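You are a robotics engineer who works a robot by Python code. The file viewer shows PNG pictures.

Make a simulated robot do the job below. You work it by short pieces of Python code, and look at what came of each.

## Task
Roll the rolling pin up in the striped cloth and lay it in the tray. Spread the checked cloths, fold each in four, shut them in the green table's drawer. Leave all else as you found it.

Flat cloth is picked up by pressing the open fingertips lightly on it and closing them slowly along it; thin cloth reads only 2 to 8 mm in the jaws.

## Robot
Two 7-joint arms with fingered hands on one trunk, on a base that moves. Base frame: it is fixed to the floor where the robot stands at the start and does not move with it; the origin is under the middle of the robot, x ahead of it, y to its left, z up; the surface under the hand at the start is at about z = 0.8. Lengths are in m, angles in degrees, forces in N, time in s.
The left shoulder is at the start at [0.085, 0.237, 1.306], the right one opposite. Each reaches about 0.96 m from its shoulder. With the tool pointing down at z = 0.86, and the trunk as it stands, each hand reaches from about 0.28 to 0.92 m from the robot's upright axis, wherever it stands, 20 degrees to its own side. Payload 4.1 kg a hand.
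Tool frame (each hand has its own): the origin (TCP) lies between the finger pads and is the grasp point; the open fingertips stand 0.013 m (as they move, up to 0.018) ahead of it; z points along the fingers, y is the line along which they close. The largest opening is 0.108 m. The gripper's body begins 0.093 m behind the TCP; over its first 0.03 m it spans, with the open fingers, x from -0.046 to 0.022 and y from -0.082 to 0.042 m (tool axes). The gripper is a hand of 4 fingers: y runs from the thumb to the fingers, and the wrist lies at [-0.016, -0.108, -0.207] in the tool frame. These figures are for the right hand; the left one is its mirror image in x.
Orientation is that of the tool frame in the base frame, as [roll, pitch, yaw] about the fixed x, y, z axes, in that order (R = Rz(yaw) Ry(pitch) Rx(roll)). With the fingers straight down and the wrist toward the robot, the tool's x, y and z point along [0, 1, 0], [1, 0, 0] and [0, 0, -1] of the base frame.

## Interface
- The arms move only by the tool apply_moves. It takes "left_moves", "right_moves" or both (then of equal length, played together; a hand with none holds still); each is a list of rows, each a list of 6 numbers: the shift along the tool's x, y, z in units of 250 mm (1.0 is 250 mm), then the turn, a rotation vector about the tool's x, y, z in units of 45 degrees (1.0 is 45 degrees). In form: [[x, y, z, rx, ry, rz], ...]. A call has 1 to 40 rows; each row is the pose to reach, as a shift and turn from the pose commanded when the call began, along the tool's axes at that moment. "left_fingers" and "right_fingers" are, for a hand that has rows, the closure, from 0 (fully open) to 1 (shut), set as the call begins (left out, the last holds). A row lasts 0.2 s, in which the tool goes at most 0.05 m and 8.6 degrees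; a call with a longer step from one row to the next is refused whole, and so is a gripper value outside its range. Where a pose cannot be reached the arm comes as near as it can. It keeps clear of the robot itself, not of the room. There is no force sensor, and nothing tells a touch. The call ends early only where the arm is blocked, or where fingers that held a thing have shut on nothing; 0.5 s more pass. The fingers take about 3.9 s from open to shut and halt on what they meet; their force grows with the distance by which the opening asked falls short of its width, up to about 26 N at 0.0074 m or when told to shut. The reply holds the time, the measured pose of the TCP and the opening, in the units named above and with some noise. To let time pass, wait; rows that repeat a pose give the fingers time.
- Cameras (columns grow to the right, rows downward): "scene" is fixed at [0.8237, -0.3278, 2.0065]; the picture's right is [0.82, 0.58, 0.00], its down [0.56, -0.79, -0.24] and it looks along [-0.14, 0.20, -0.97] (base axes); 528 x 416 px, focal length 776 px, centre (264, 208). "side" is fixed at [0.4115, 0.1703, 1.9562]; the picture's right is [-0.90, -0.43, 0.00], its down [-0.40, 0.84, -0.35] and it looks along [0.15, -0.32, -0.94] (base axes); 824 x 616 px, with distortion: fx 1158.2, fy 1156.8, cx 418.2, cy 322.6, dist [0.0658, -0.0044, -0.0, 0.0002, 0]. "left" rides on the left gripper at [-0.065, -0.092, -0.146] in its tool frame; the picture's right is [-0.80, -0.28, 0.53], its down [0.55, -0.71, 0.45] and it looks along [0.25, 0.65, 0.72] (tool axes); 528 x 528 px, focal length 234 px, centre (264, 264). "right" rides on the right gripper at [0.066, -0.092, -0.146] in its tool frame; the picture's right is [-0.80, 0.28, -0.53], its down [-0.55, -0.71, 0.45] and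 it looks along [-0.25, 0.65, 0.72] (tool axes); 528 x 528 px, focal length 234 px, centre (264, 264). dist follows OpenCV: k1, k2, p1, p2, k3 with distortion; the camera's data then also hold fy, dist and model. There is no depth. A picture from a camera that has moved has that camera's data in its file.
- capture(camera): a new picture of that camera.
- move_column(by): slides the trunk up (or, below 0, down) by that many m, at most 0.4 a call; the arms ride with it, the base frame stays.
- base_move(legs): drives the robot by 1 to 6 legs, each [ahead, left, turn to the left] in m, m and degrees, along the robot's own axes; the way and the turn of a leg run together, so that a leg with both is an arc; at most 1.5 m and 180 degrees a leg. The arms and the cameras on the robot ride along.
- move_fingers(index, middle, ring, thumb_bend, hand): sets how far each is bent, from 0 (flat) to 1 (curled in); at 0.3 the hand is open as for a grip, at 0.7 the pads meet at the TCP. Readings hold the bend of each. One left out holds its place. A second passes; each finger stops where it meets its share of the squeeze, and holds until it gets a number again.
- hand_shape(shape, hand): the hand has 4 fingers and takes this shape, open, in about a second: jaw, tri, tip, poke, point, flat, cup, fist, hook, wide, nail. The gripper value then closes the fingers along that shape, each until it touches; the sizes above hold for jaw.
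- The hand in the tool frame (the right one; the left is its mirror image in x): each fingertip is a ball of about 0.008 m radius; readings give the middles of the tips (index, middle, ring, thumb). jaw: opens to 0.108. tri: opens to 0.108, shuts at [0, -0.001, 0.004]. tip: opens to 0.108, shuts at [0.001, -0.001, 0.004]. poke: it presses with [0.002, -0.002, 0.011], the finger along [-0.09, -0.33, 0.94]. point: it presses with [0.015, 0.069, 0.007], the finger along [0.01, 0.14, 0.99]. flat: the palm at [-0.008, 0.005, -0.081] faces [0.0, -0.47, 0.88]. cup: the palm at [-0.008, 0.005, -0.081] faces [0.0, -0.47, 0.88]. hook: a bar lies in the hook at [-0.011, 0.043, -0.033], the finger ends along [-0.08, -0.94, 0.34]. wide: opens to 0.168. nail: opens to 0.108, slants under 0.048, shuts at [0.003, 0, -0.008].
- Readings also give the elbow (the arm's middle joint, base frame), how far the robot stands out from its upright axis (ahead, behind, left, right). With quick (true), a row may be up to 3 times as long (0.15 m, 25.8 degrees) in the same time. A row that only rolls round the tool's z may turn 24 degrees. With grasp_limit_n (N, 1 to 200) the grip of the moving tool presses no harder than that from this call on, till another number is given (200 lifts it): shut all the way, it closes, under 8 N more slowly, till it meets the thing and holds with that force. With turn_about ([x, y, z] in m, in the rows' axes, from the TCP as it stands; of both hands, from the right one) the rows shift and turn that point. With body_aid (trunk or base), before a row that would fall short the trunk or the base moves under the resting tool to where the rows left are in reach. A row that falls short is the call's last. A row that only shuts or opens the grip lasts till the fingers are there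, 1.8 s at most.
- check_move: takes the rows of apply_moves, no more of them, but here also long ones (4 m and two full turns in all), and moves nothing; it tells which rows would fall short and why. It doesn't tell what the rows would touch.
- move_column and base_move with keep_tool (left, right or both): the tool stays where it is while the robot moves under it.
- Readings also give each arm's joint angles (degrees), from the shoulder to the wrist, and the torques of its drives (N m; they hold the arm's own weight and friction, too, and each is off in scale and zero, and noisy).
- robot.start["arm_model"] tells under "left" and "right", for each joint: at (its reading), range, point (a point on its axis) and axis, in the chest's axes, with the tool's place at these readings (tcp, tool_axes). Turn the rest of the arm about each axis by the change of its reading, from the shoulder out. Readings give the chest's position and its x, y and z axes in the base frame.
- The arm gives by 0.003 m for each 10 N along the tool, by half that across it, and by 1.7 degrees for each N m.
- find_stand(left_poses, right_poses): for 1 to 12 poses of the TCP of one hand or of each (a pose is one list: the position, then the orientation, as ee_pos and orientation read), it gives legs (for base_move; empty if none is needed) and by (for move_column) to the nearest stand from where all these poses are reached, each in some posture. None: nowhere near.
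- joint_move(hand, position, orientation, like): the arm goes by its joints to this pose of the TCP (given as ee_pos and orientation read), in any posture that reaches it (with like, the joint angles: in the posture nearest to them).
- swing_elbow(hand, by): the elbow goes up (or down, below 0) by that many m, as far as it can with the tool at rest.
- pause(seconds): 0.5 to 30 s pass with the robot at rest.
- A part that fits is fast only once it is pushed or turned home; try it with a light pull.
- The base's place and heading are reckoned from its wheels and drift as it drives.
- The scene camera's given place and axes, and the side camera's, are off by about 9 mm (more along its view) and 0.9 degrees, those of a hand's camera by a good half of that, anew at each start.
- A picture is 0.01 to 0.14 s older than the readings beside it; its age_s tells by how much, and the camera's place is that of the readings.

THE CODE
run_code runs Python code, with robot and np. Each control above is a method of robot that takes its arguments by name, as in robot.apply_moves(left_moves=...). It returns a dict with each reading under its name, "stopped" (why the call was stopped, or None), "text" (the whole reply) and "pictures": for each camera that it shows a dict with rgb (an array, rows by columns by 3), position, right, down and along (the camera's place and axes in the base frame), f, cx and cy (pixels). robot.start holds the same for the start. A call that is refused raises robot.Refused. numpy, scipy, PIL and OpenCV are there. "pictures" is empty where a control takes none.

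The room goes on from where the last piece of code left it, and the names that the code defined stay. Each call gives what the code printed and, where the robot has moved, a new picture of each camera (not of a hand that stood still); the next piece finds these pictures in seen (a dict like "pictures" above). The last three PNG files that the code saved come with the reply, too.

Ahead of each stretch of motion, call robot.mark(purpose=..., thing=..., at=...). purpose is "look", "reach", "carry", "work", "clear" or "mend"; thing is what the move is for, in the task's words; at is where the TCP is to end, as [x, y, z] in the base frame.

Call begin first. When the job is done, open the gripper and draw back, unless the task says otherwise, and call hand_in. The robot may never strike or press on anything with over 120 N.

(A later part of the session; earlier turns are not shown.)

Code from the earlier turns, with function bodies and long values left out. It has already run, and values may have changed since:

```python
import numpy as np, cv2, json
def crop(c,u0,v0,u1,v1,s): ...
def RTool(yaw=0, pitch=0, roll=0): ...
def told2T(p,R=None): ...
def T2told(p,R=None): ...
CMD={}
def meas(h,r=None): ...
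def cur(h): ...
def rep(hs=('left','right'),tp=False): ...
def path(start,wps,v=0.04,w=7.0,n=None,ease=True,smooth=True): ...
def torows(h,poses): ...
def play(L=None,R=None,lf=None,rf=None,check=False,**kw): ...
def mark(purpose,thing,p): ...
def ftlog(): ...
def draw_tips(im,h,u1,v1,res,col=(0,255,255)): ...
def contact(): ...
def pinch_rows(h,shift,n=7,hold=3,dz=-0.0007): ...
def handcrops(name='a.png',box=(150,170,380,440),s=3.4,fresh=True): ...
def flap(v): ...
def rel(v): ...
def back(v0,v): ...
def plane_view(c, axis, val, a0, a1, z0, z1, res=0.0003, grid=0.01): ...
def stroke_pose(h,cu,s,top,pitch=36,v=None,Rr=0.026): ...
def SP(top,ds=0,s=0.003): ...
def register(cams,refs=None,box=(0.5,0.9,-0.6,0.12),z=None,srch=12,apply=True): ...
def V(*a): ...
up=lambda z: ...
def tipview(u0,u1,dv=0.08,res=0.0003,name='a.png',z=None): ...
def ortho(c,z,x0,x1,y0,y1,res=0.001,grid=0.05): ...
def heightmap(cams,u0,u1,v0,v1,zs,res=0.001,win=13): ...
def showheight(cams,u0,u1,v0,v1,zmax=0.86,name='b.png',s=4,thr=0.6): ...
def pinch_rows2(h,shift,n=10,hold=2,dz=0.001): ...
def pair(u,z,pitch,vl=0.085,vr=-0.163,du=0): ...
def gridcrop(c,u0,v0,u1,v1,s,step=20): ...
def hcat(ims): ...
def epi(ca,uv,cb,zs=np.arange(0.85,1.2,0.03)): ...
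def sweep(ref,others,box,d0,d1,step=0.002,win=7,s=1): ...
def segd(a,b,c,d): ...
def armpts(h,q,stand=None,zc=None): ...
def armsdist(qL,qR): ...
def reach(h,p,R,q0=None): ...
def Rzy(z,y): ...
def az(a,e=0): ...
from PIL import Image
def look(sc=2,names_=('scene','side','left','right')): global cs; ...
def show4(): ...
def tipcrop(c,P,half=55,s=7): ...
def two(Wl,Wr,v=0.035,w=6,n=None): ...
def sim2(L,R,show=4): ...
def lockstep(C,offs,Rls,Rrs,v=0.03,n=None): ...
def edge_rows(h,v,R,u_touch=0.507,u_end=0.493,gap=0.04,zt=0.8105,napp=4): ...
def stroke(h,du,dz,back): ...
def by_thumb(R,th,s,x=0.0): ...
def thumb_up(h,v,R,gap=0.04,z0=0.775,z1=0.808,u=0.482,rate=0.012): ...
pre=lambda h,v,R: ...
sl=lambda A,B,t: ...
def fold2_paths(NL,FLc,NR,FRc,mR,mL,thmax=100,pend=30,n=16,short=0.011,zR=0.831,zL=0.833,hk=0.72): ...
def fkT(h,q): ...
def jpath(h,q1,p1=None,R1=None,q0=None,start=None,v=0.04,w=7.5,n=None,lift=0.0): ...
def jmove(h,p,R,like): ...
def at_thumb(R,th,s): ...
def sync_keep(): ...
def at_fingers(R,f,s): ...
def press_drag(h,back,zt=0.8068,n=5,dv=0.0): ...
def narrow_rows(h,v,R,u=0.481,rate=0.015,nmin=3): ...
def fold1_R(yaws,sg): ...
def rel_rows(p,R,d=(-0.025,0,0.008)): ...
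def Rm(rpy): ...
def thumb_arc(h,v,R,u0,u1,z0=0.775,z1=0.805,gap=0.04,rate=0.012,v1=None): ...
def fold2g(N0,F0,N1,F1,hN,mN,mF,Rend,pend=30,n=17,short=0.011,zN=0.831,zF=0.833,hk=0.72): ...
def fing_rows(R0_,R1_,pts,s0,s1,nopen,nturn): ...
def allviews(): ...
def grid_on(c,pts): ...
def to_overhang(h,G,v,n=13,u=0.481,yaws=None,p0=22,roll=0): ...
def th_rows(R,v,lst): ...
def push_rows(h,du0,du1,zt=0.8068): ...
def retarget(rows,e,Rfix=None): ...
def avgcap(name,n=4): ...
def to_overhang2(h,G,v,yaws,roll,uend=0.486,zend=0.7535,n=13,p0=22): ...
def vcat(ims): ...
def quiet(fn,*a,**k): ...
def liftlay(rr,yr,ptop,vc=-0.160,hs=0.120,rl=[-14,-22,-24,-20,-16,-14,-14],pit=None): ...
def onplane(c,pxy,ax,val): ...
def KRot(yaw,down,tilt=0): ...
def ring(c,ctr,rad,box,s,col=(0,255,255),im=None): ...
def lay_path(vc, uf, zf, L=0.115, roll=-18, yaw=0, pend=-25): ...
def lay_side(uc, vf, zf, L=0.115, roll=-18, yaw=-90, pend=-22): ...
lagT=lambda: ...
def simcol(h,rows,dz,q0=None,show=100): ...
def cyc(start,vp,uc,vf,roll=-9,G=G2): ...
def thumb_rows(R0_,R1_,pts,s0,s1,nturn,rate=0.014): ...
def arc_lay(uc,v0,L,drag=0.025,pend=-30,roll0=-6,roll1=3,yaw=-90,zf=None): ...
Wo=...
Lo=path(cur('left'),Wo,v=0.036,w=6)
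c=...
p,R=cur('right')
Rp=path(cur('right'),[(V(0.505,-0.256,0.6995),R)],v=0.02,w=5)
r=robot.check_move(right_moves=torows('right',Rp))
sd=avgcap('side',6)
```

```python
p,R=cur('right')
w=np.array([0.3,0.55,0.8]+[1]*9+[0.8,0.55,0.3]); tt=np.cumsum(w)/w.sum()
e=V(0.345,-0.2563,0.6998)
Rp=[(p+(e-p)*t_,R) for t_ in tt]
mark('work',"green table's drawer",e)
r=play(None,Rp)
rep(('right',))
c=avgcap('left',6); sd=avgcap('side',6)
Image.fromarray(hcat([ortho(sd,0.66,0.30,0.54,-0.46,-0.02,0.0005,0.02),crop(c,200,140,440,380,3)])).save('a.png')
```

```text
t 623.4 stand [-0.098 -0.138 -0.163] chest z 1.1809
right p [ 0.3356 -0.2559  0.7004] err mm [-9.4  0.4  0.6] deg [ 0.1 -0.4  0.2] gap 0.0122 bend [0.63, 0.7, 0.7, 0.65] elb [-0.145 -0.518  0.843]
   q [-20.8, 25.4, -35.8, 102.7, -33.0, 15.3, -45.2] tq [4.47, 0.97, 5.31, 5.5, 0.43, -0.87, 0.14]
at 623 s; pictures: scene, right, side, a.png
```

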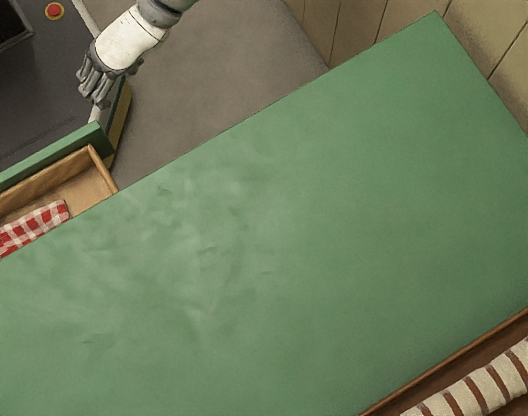

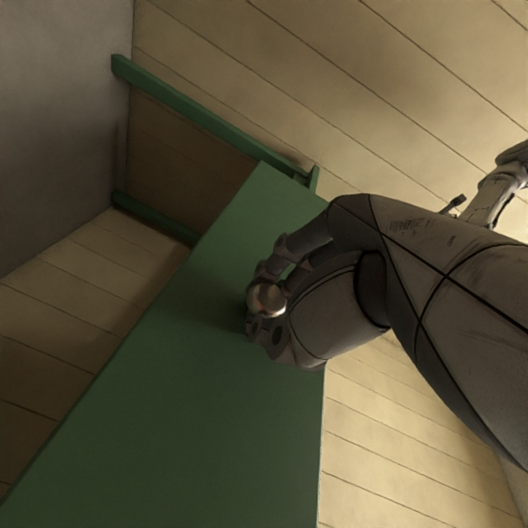

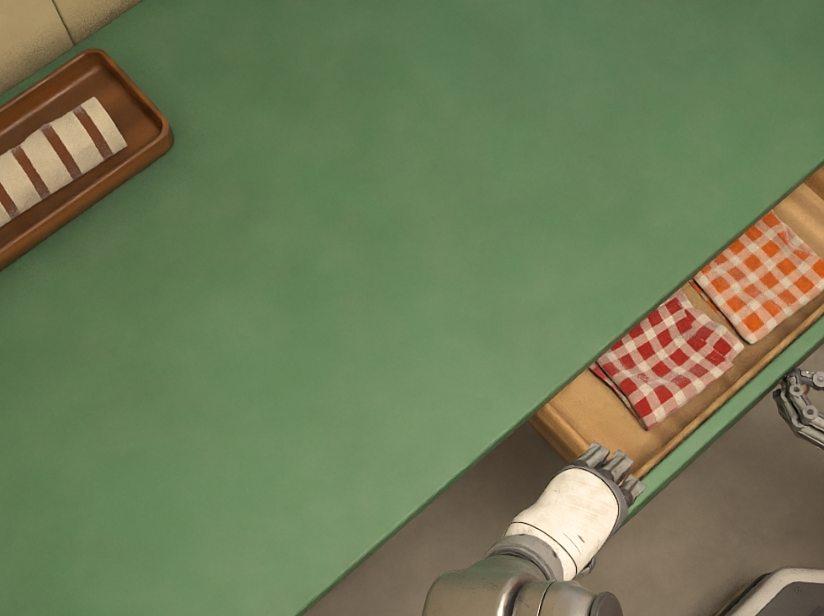

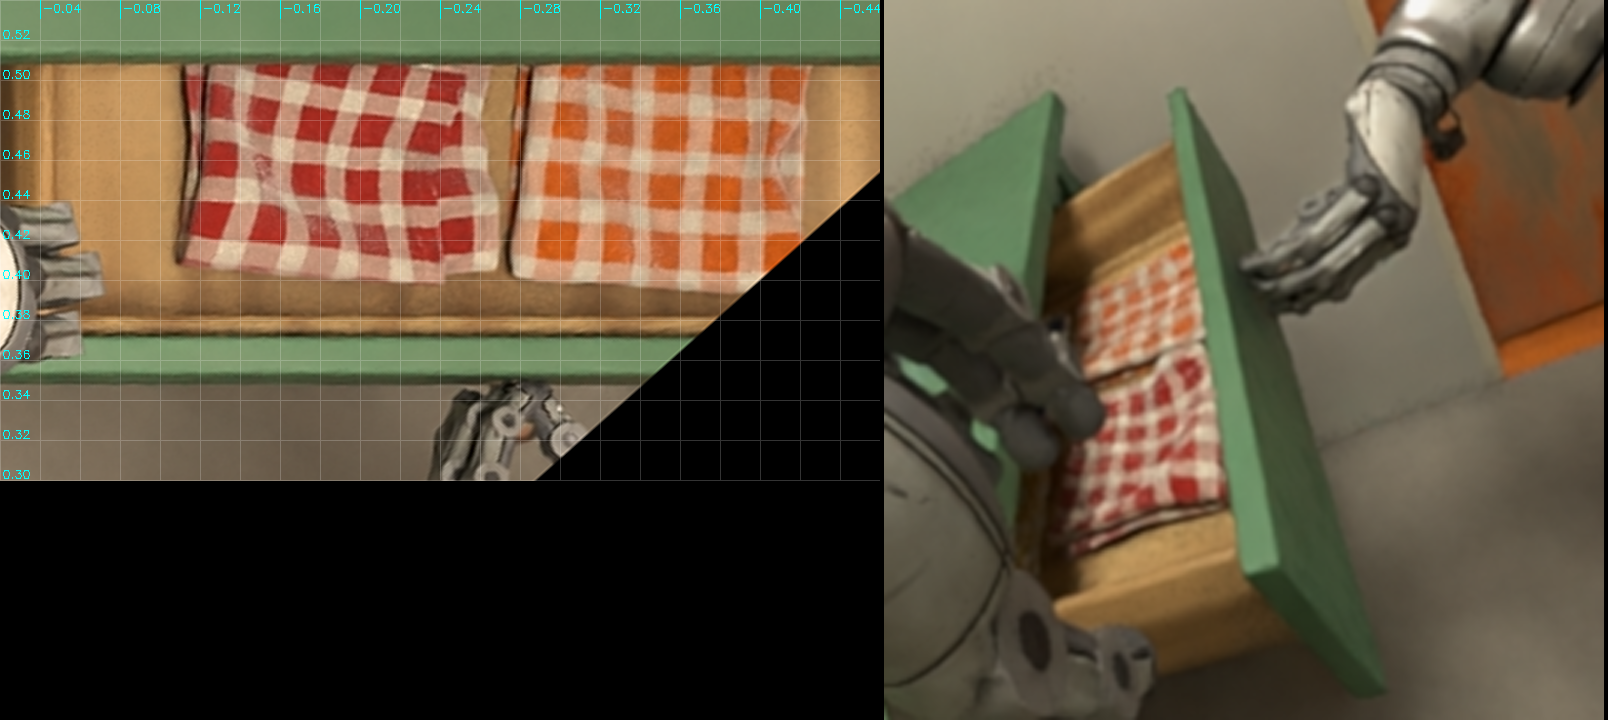

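```python
p,R=cur('right')
w=np.array([0.35,0.7]+[1]*7+[0.8,0.55,0.35,0.22,0.15]); tt=np.cumsum(w)/w.sum()
e=V(0.5045,-0.256,0.6995)
Rp=[(p+(e-p)*t_,R) for t_ in tt]
mark('work',"green table's drawer",V(0.4935,-0.256,0.6995))
r=play(None,Rp)
rep(('right',),tp=True); print(r['stopped'])
c=avgcap('left',6); rr=avgcap('right',6)
Image.fromarray(hcat([crop(c,200,140,440,380,4),crop(rr,120,100,400,380,3)])).save('a.png')
```

```text
t 626.7 stand [-0.098 -0.139 -0.163] chest z 1.1809
right p [ 0.4959 -0.2559  0.7004] err mm [-8.6  0.1  0.9] deg [ 0.1 -0.6  0.2] gap 0.0124 bend [0.63, 0.7, 0.7, 0.65] elb [ 0.009 -0.516  0.825]
   q [1.2, 24.5, -36.7, 86.2, -27.3, 14.5, -38.6] tq [9.0, 1.99, 6.52, 3.47, 0.79, -1.65, 0.26]
   tips [[0.0099, 0.0167, 0.0046], [-0.0098, 0.0083, 0.0031], [-0.0271, 0.0064, -0.0001], [0.0009, -0.0099, 0.0006]] z [0.6899 0.7096 0.7272 0.6994]
None
at 627 s; pictures: scene, right, side, a.png
```

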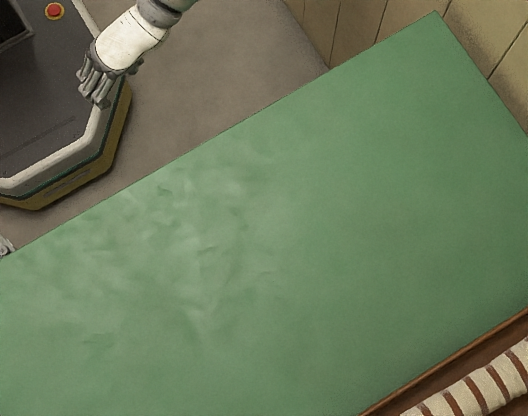

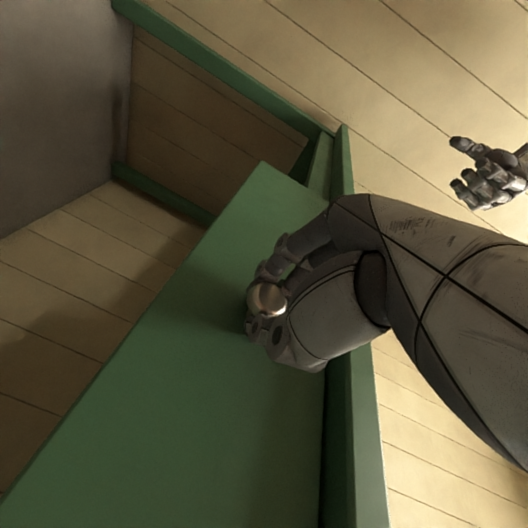

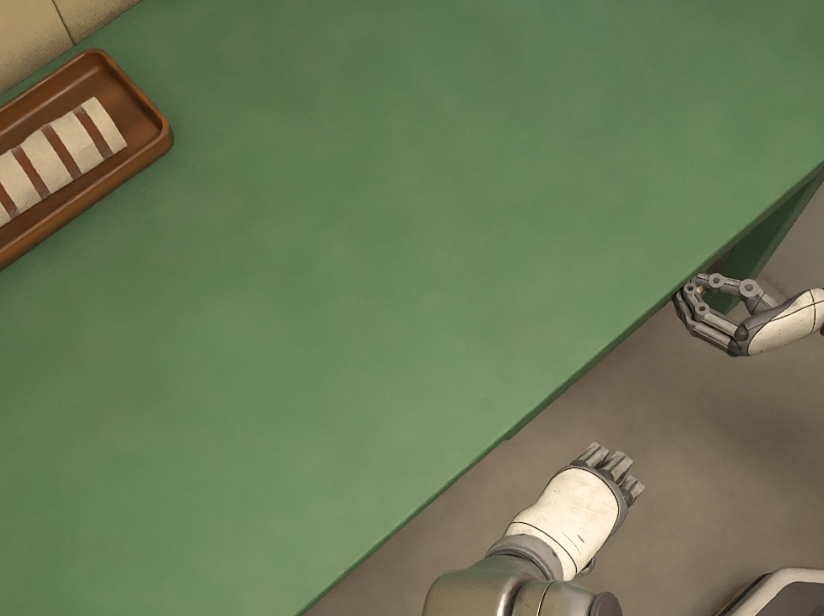

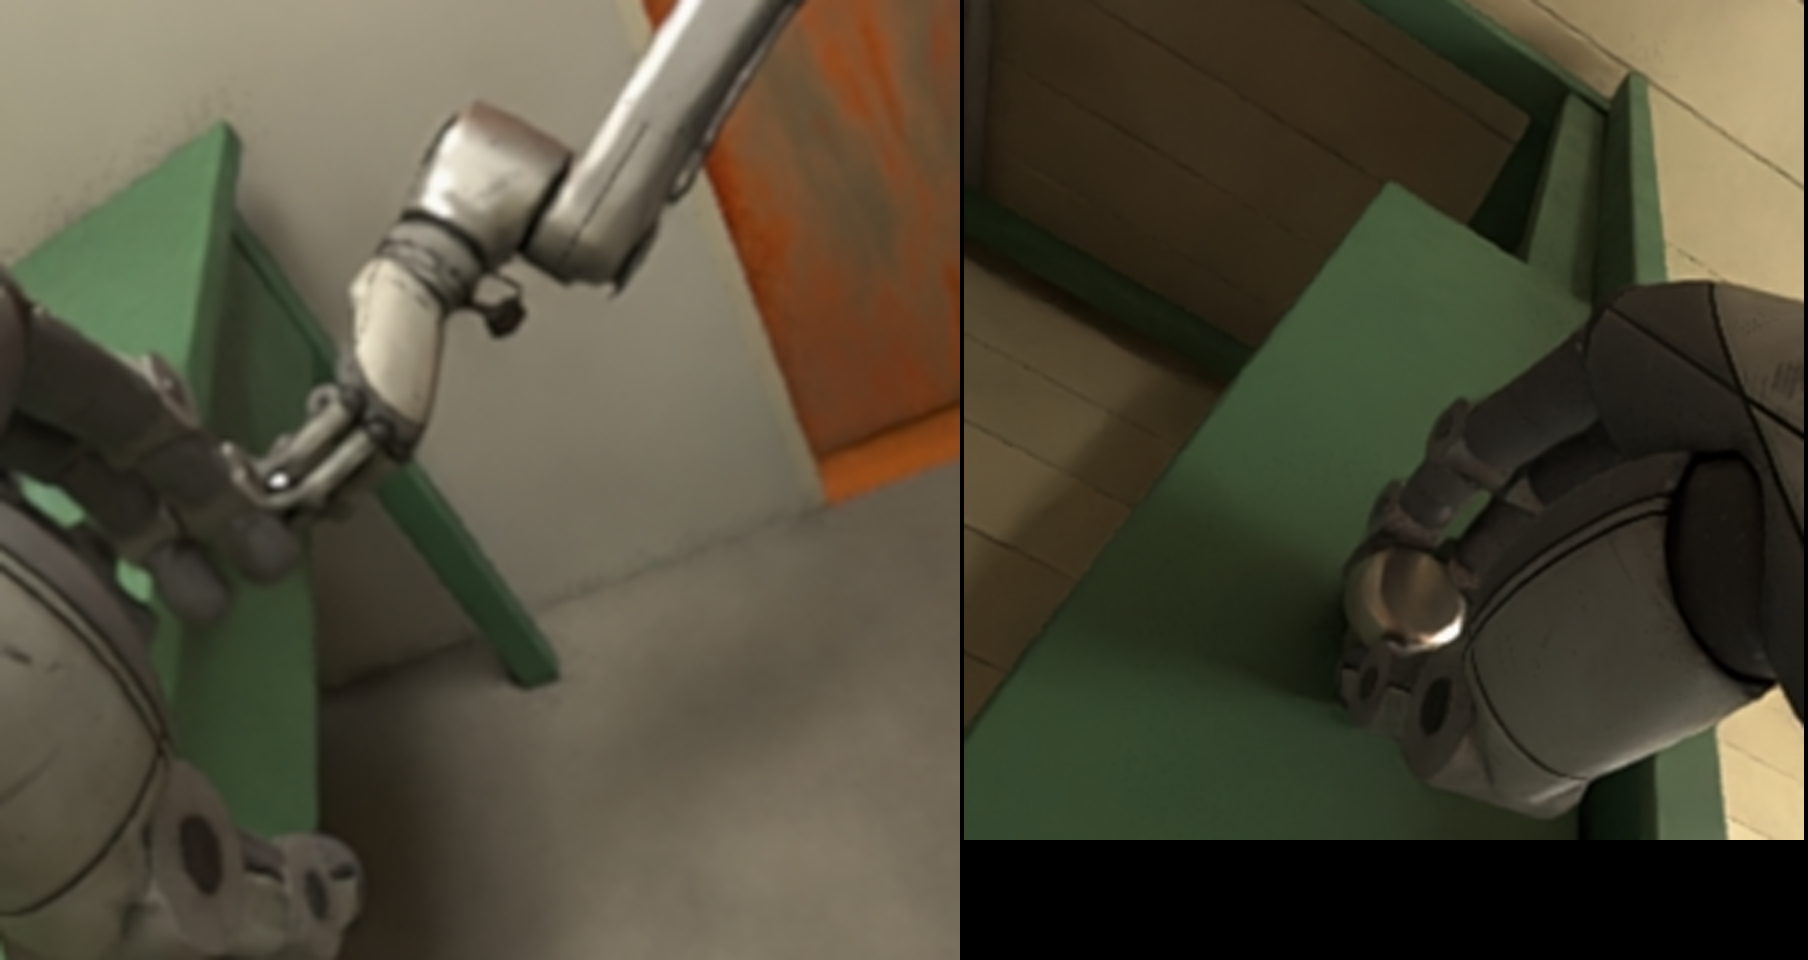

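```python
p,R=cur('right'); m0=told2T(*meas('right'))[0]
Rp=[(p+V(d,0,0),R) for d in (0.003,0.0055,0.007)]
mark('work',"green table's drawer",V(0.498,-0.256,0.6995))
r=play(None,Rp)
rep(('right',),tp=True); print(r['stopped'],'moved mm',np.round((told2T(*meas('right'))[0]-m0)*1000,1))
```

```text
!! off right [-0.0142  0.006   0.0009]
t: 627.8
left_ee_pos: [0.355, -0.0825, 0.8935]
left_orientation: [165.8, 2.0, -11.8]
left_finger_gap: 0.0529
left_shape: jaw
left_bend: [0.5, 0.5, 0.5, 0.52]
left_fingertips: [[-0.0077, 0.0349, 0.0034], [0.008, 0.0354, 0.0043], [0.0286, 0.0347, -0.0003], [0.0029, -0.0353, 0.0034]]
left_joint angles: [66.8, 85.8, -85.9, 133.5, 116.6, -21.8, -43.2]
left_joint torques: [15.42, 8.75, 8.0, 0.91, -0.5, 
t 627.8 stand [-0.098 -0.138 -0.163] chest z 1.1809
right p [ 0.4961 -0.256   0.7004] err mm [0. 0. 0.] deg [0. 0. 0.] gap 0.0124 bend [0.64, 0.7, 0.7, 0.66] elb [ 0.009 -0.515  0.824]
   q [1.4, 24.3, -36.6, 85.9, -27.3, 14.6, -38.7] tq [12.85, 2.05, 9.95, 4.13, 1.17, -2.64, 0.15]
   tips [[0.0099, 0.0167, 0.0046], [-0.0098, 0.0083, 0.0031], [-0.0271, 0.0064, -0.0001], [0.0009, -0.0099, 0.0006]] z [0.6899 0.7096 0.7272 0.6994]
None moved mm [ 0.3 -0.1  0. ]
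at 628 s; pictures: scene, side
```

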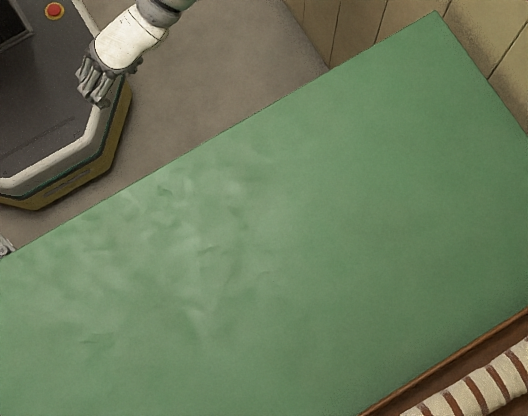

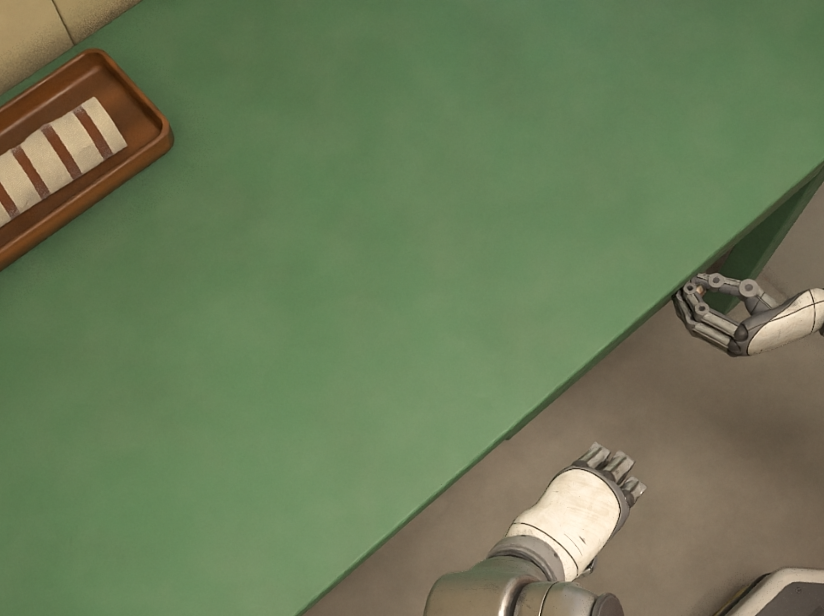

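```python
CMD['right']=T2told(*Rp[-1])
p,R=cur('right'); print(np.round(p,4))
Rr=[(V(uu,-0.256,0.6997),R) for uu in (0.504,0.498,0.496,0.495,0.4945,0.494,0.493)]
Rr+=path(Rr[-1],[(V(0.44,-0.26,0.704),R),(V(0.30,-0.275,0.745),KRot(6,16,0))],v=0.028,w=5)
sim2(None,Rr,show=4)
mark('clear',"green table's drawer",Rr[-1][0])
r=play(None,Rr,rf=0.15)
rep()
c=avgcap('left',6); rr=avgcap('right',6); sd=avgcap('side',4)
Image.fromarray(hcat([crop(c,200,140,440,400,4),crop(rr,0,0,528,528,2)])).save('a.png')
```

```text
[ 0.5115 -0.256   0.6995]
0 [ 0.504 -0.256  0.7  ] err 0.000 [  3  24 -38  85 -27  14 -38] elb [ 0.017 -0.517  0.825]
4 [ 0.494 -0.256  0.7  ] err 0.000 [  2  24 -38  86 -27  13 -38] elb [ 0.008 -0.519  0.825]
8 [ 0.453 -0.259  0.703] err 0.000 [ -4  26 -37  92 -29  12 -39] elb [-0.032 -0.527  0.826]
12 [ 0.352 -0.269  0.724] err 0.000 [-16  33 -40 109 -32   5 -36] elb [-0.115 -0.565  0.855]
15 [ 0.3   -0.275  0.745] err 0.000 [-22  37 -41 117 -34   2 -34] elb [-0.155 -0.586  0.881]
min arm dist 0.411
t 631.5 stand [-0.098 -0.138 -0.163] chest z 1.1809
left p [0.3604 0.0709 0.8924] err mm [ 0.4  0.9 -2.6] deg [-0.1  0.1 -0.1] gap 0.0529 bend [0.5, 0.5, 0.5, 0.52] elb [0.149 0.448 1.233]
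   q [66.8, 85.8, -85.9, 133.5, 116.6, -21.8, -43.2] tq [16.2, 9.71, 7.51, 1.12, -0.5, 0.84, 0.17]
right p [ 0.2986 -0.2749  0.7438] err mm [-1.4  0.1 -1.2] deg [ 0.2  0.3 -0.3] gap 0.0904 bend [0.36, 0.36, 0.36, 0.37] elb [-0.159 -0.581  0.883]
   q [-23.6, 36.8, -40.1, 117.6, -34.6, 2.4, -34.3] tq [-0.2, 3.6, 2.92, 6.44, -0.86, 1.06, -0.08]
at 632 s; pictures: scene, right, side
```

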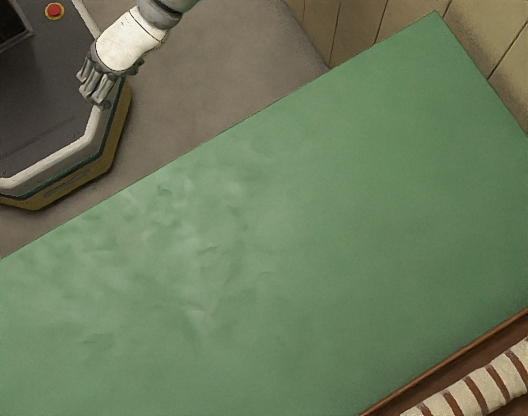

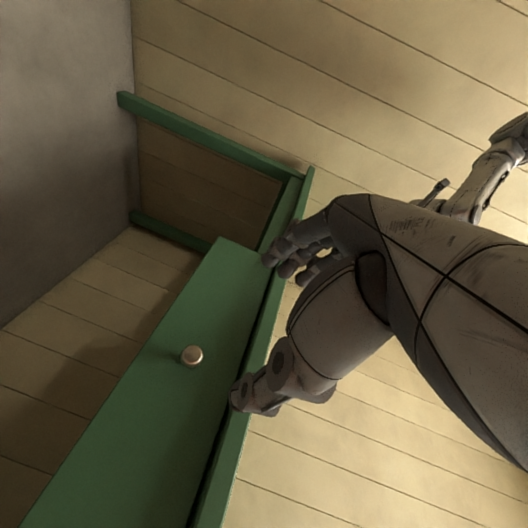

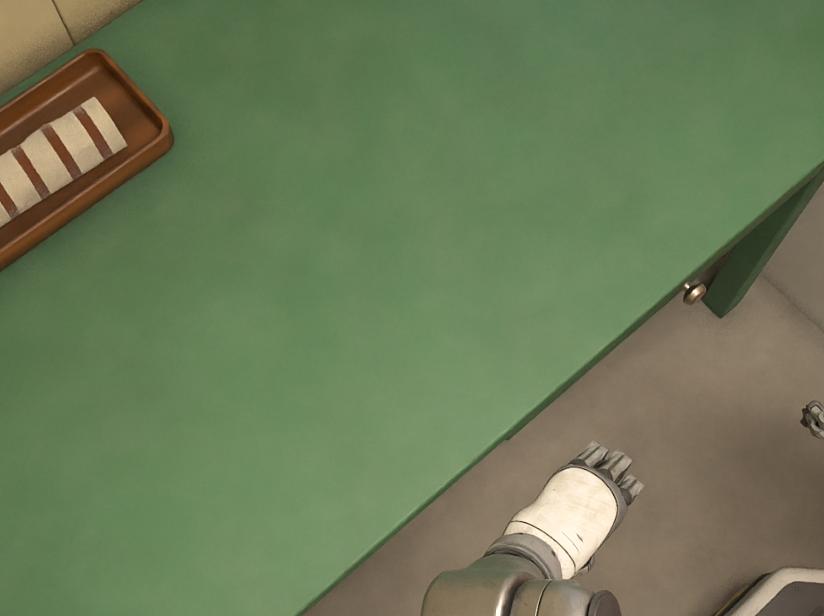

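```python
s0=robot.start['pictures']; sd=avgcap('side',6); sc=avgcap('scene',6); c=avgcap('left',4)
Image.fromarray(np.hstack([s0['side']['rgb'],sd['rgb']])).save('a.png')
Image.fromarray(vcat([hcat([crop(s0['side'],650,250,760,340,7),crop(sd,650,250,760,340,7)]),hcat([crop(sd,0,30,200,280,3),crop(sc,370,290,528,416,6)])])).save('b.png')
Image.fromarray(hcat([s0['scene']['rgb'],sc['rgb'],c['rgb']])).save('c.png')
```

```text
at 632 s; pictures: a.png, b.png, c.png
```

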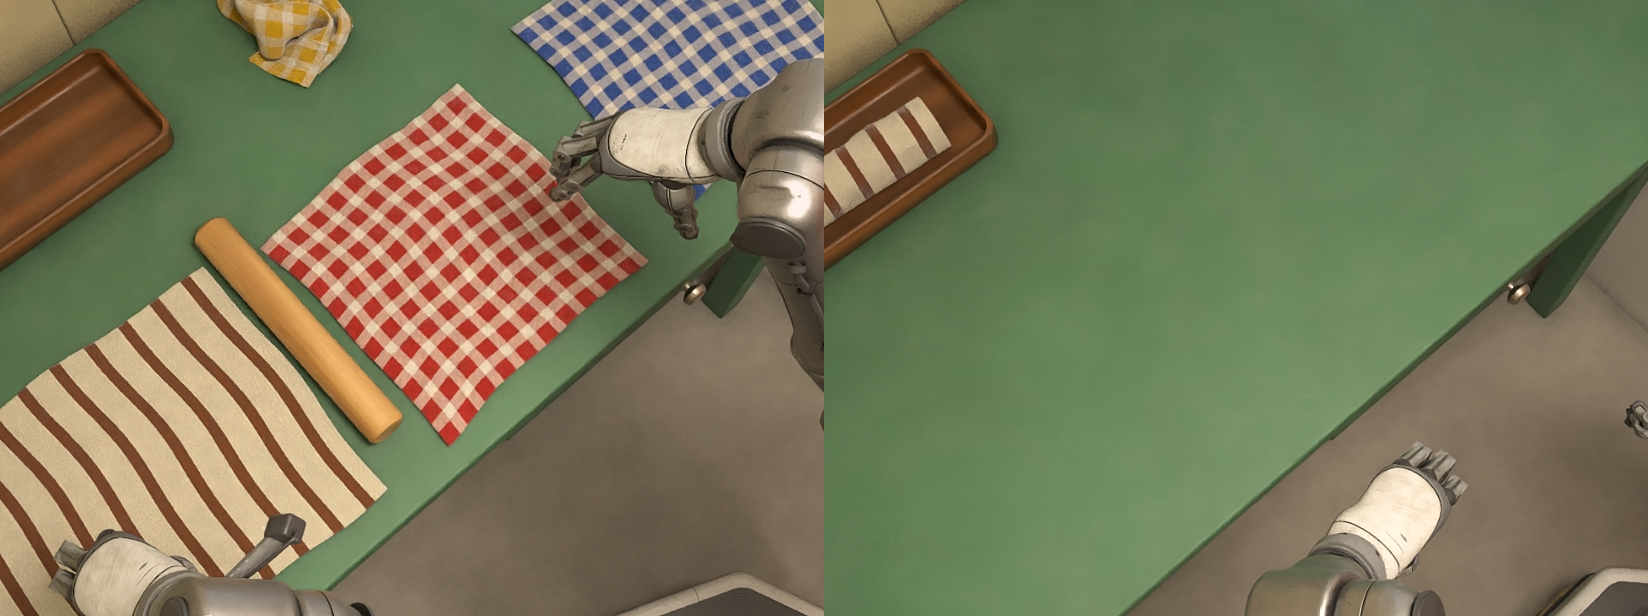

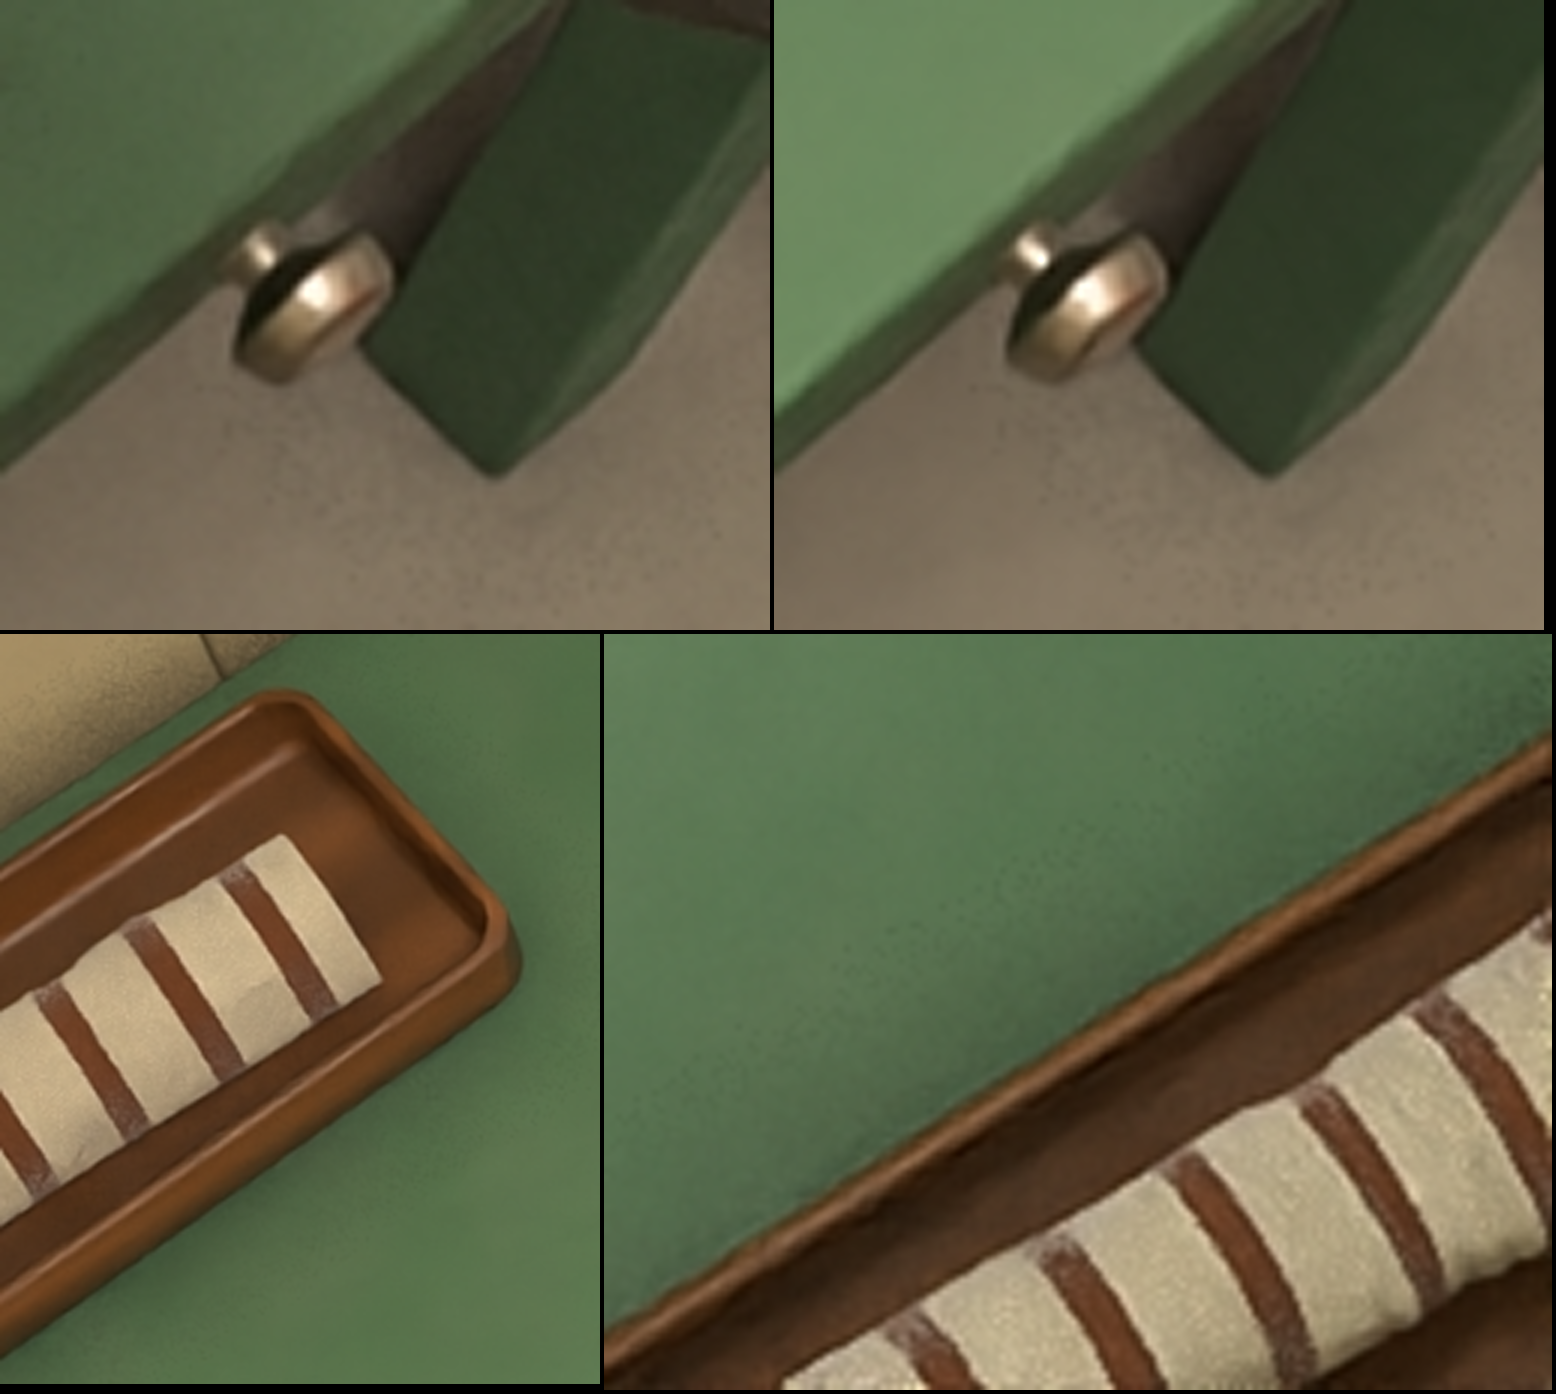

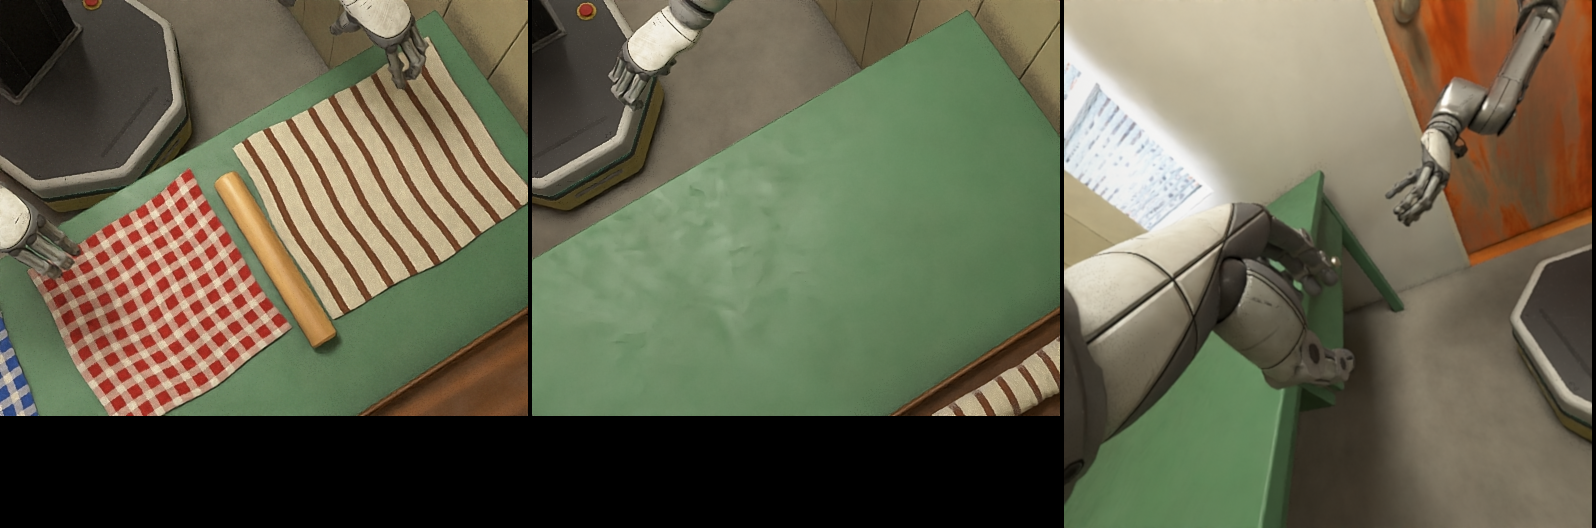

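Request:
hand_in()

```text
Handed in.
```

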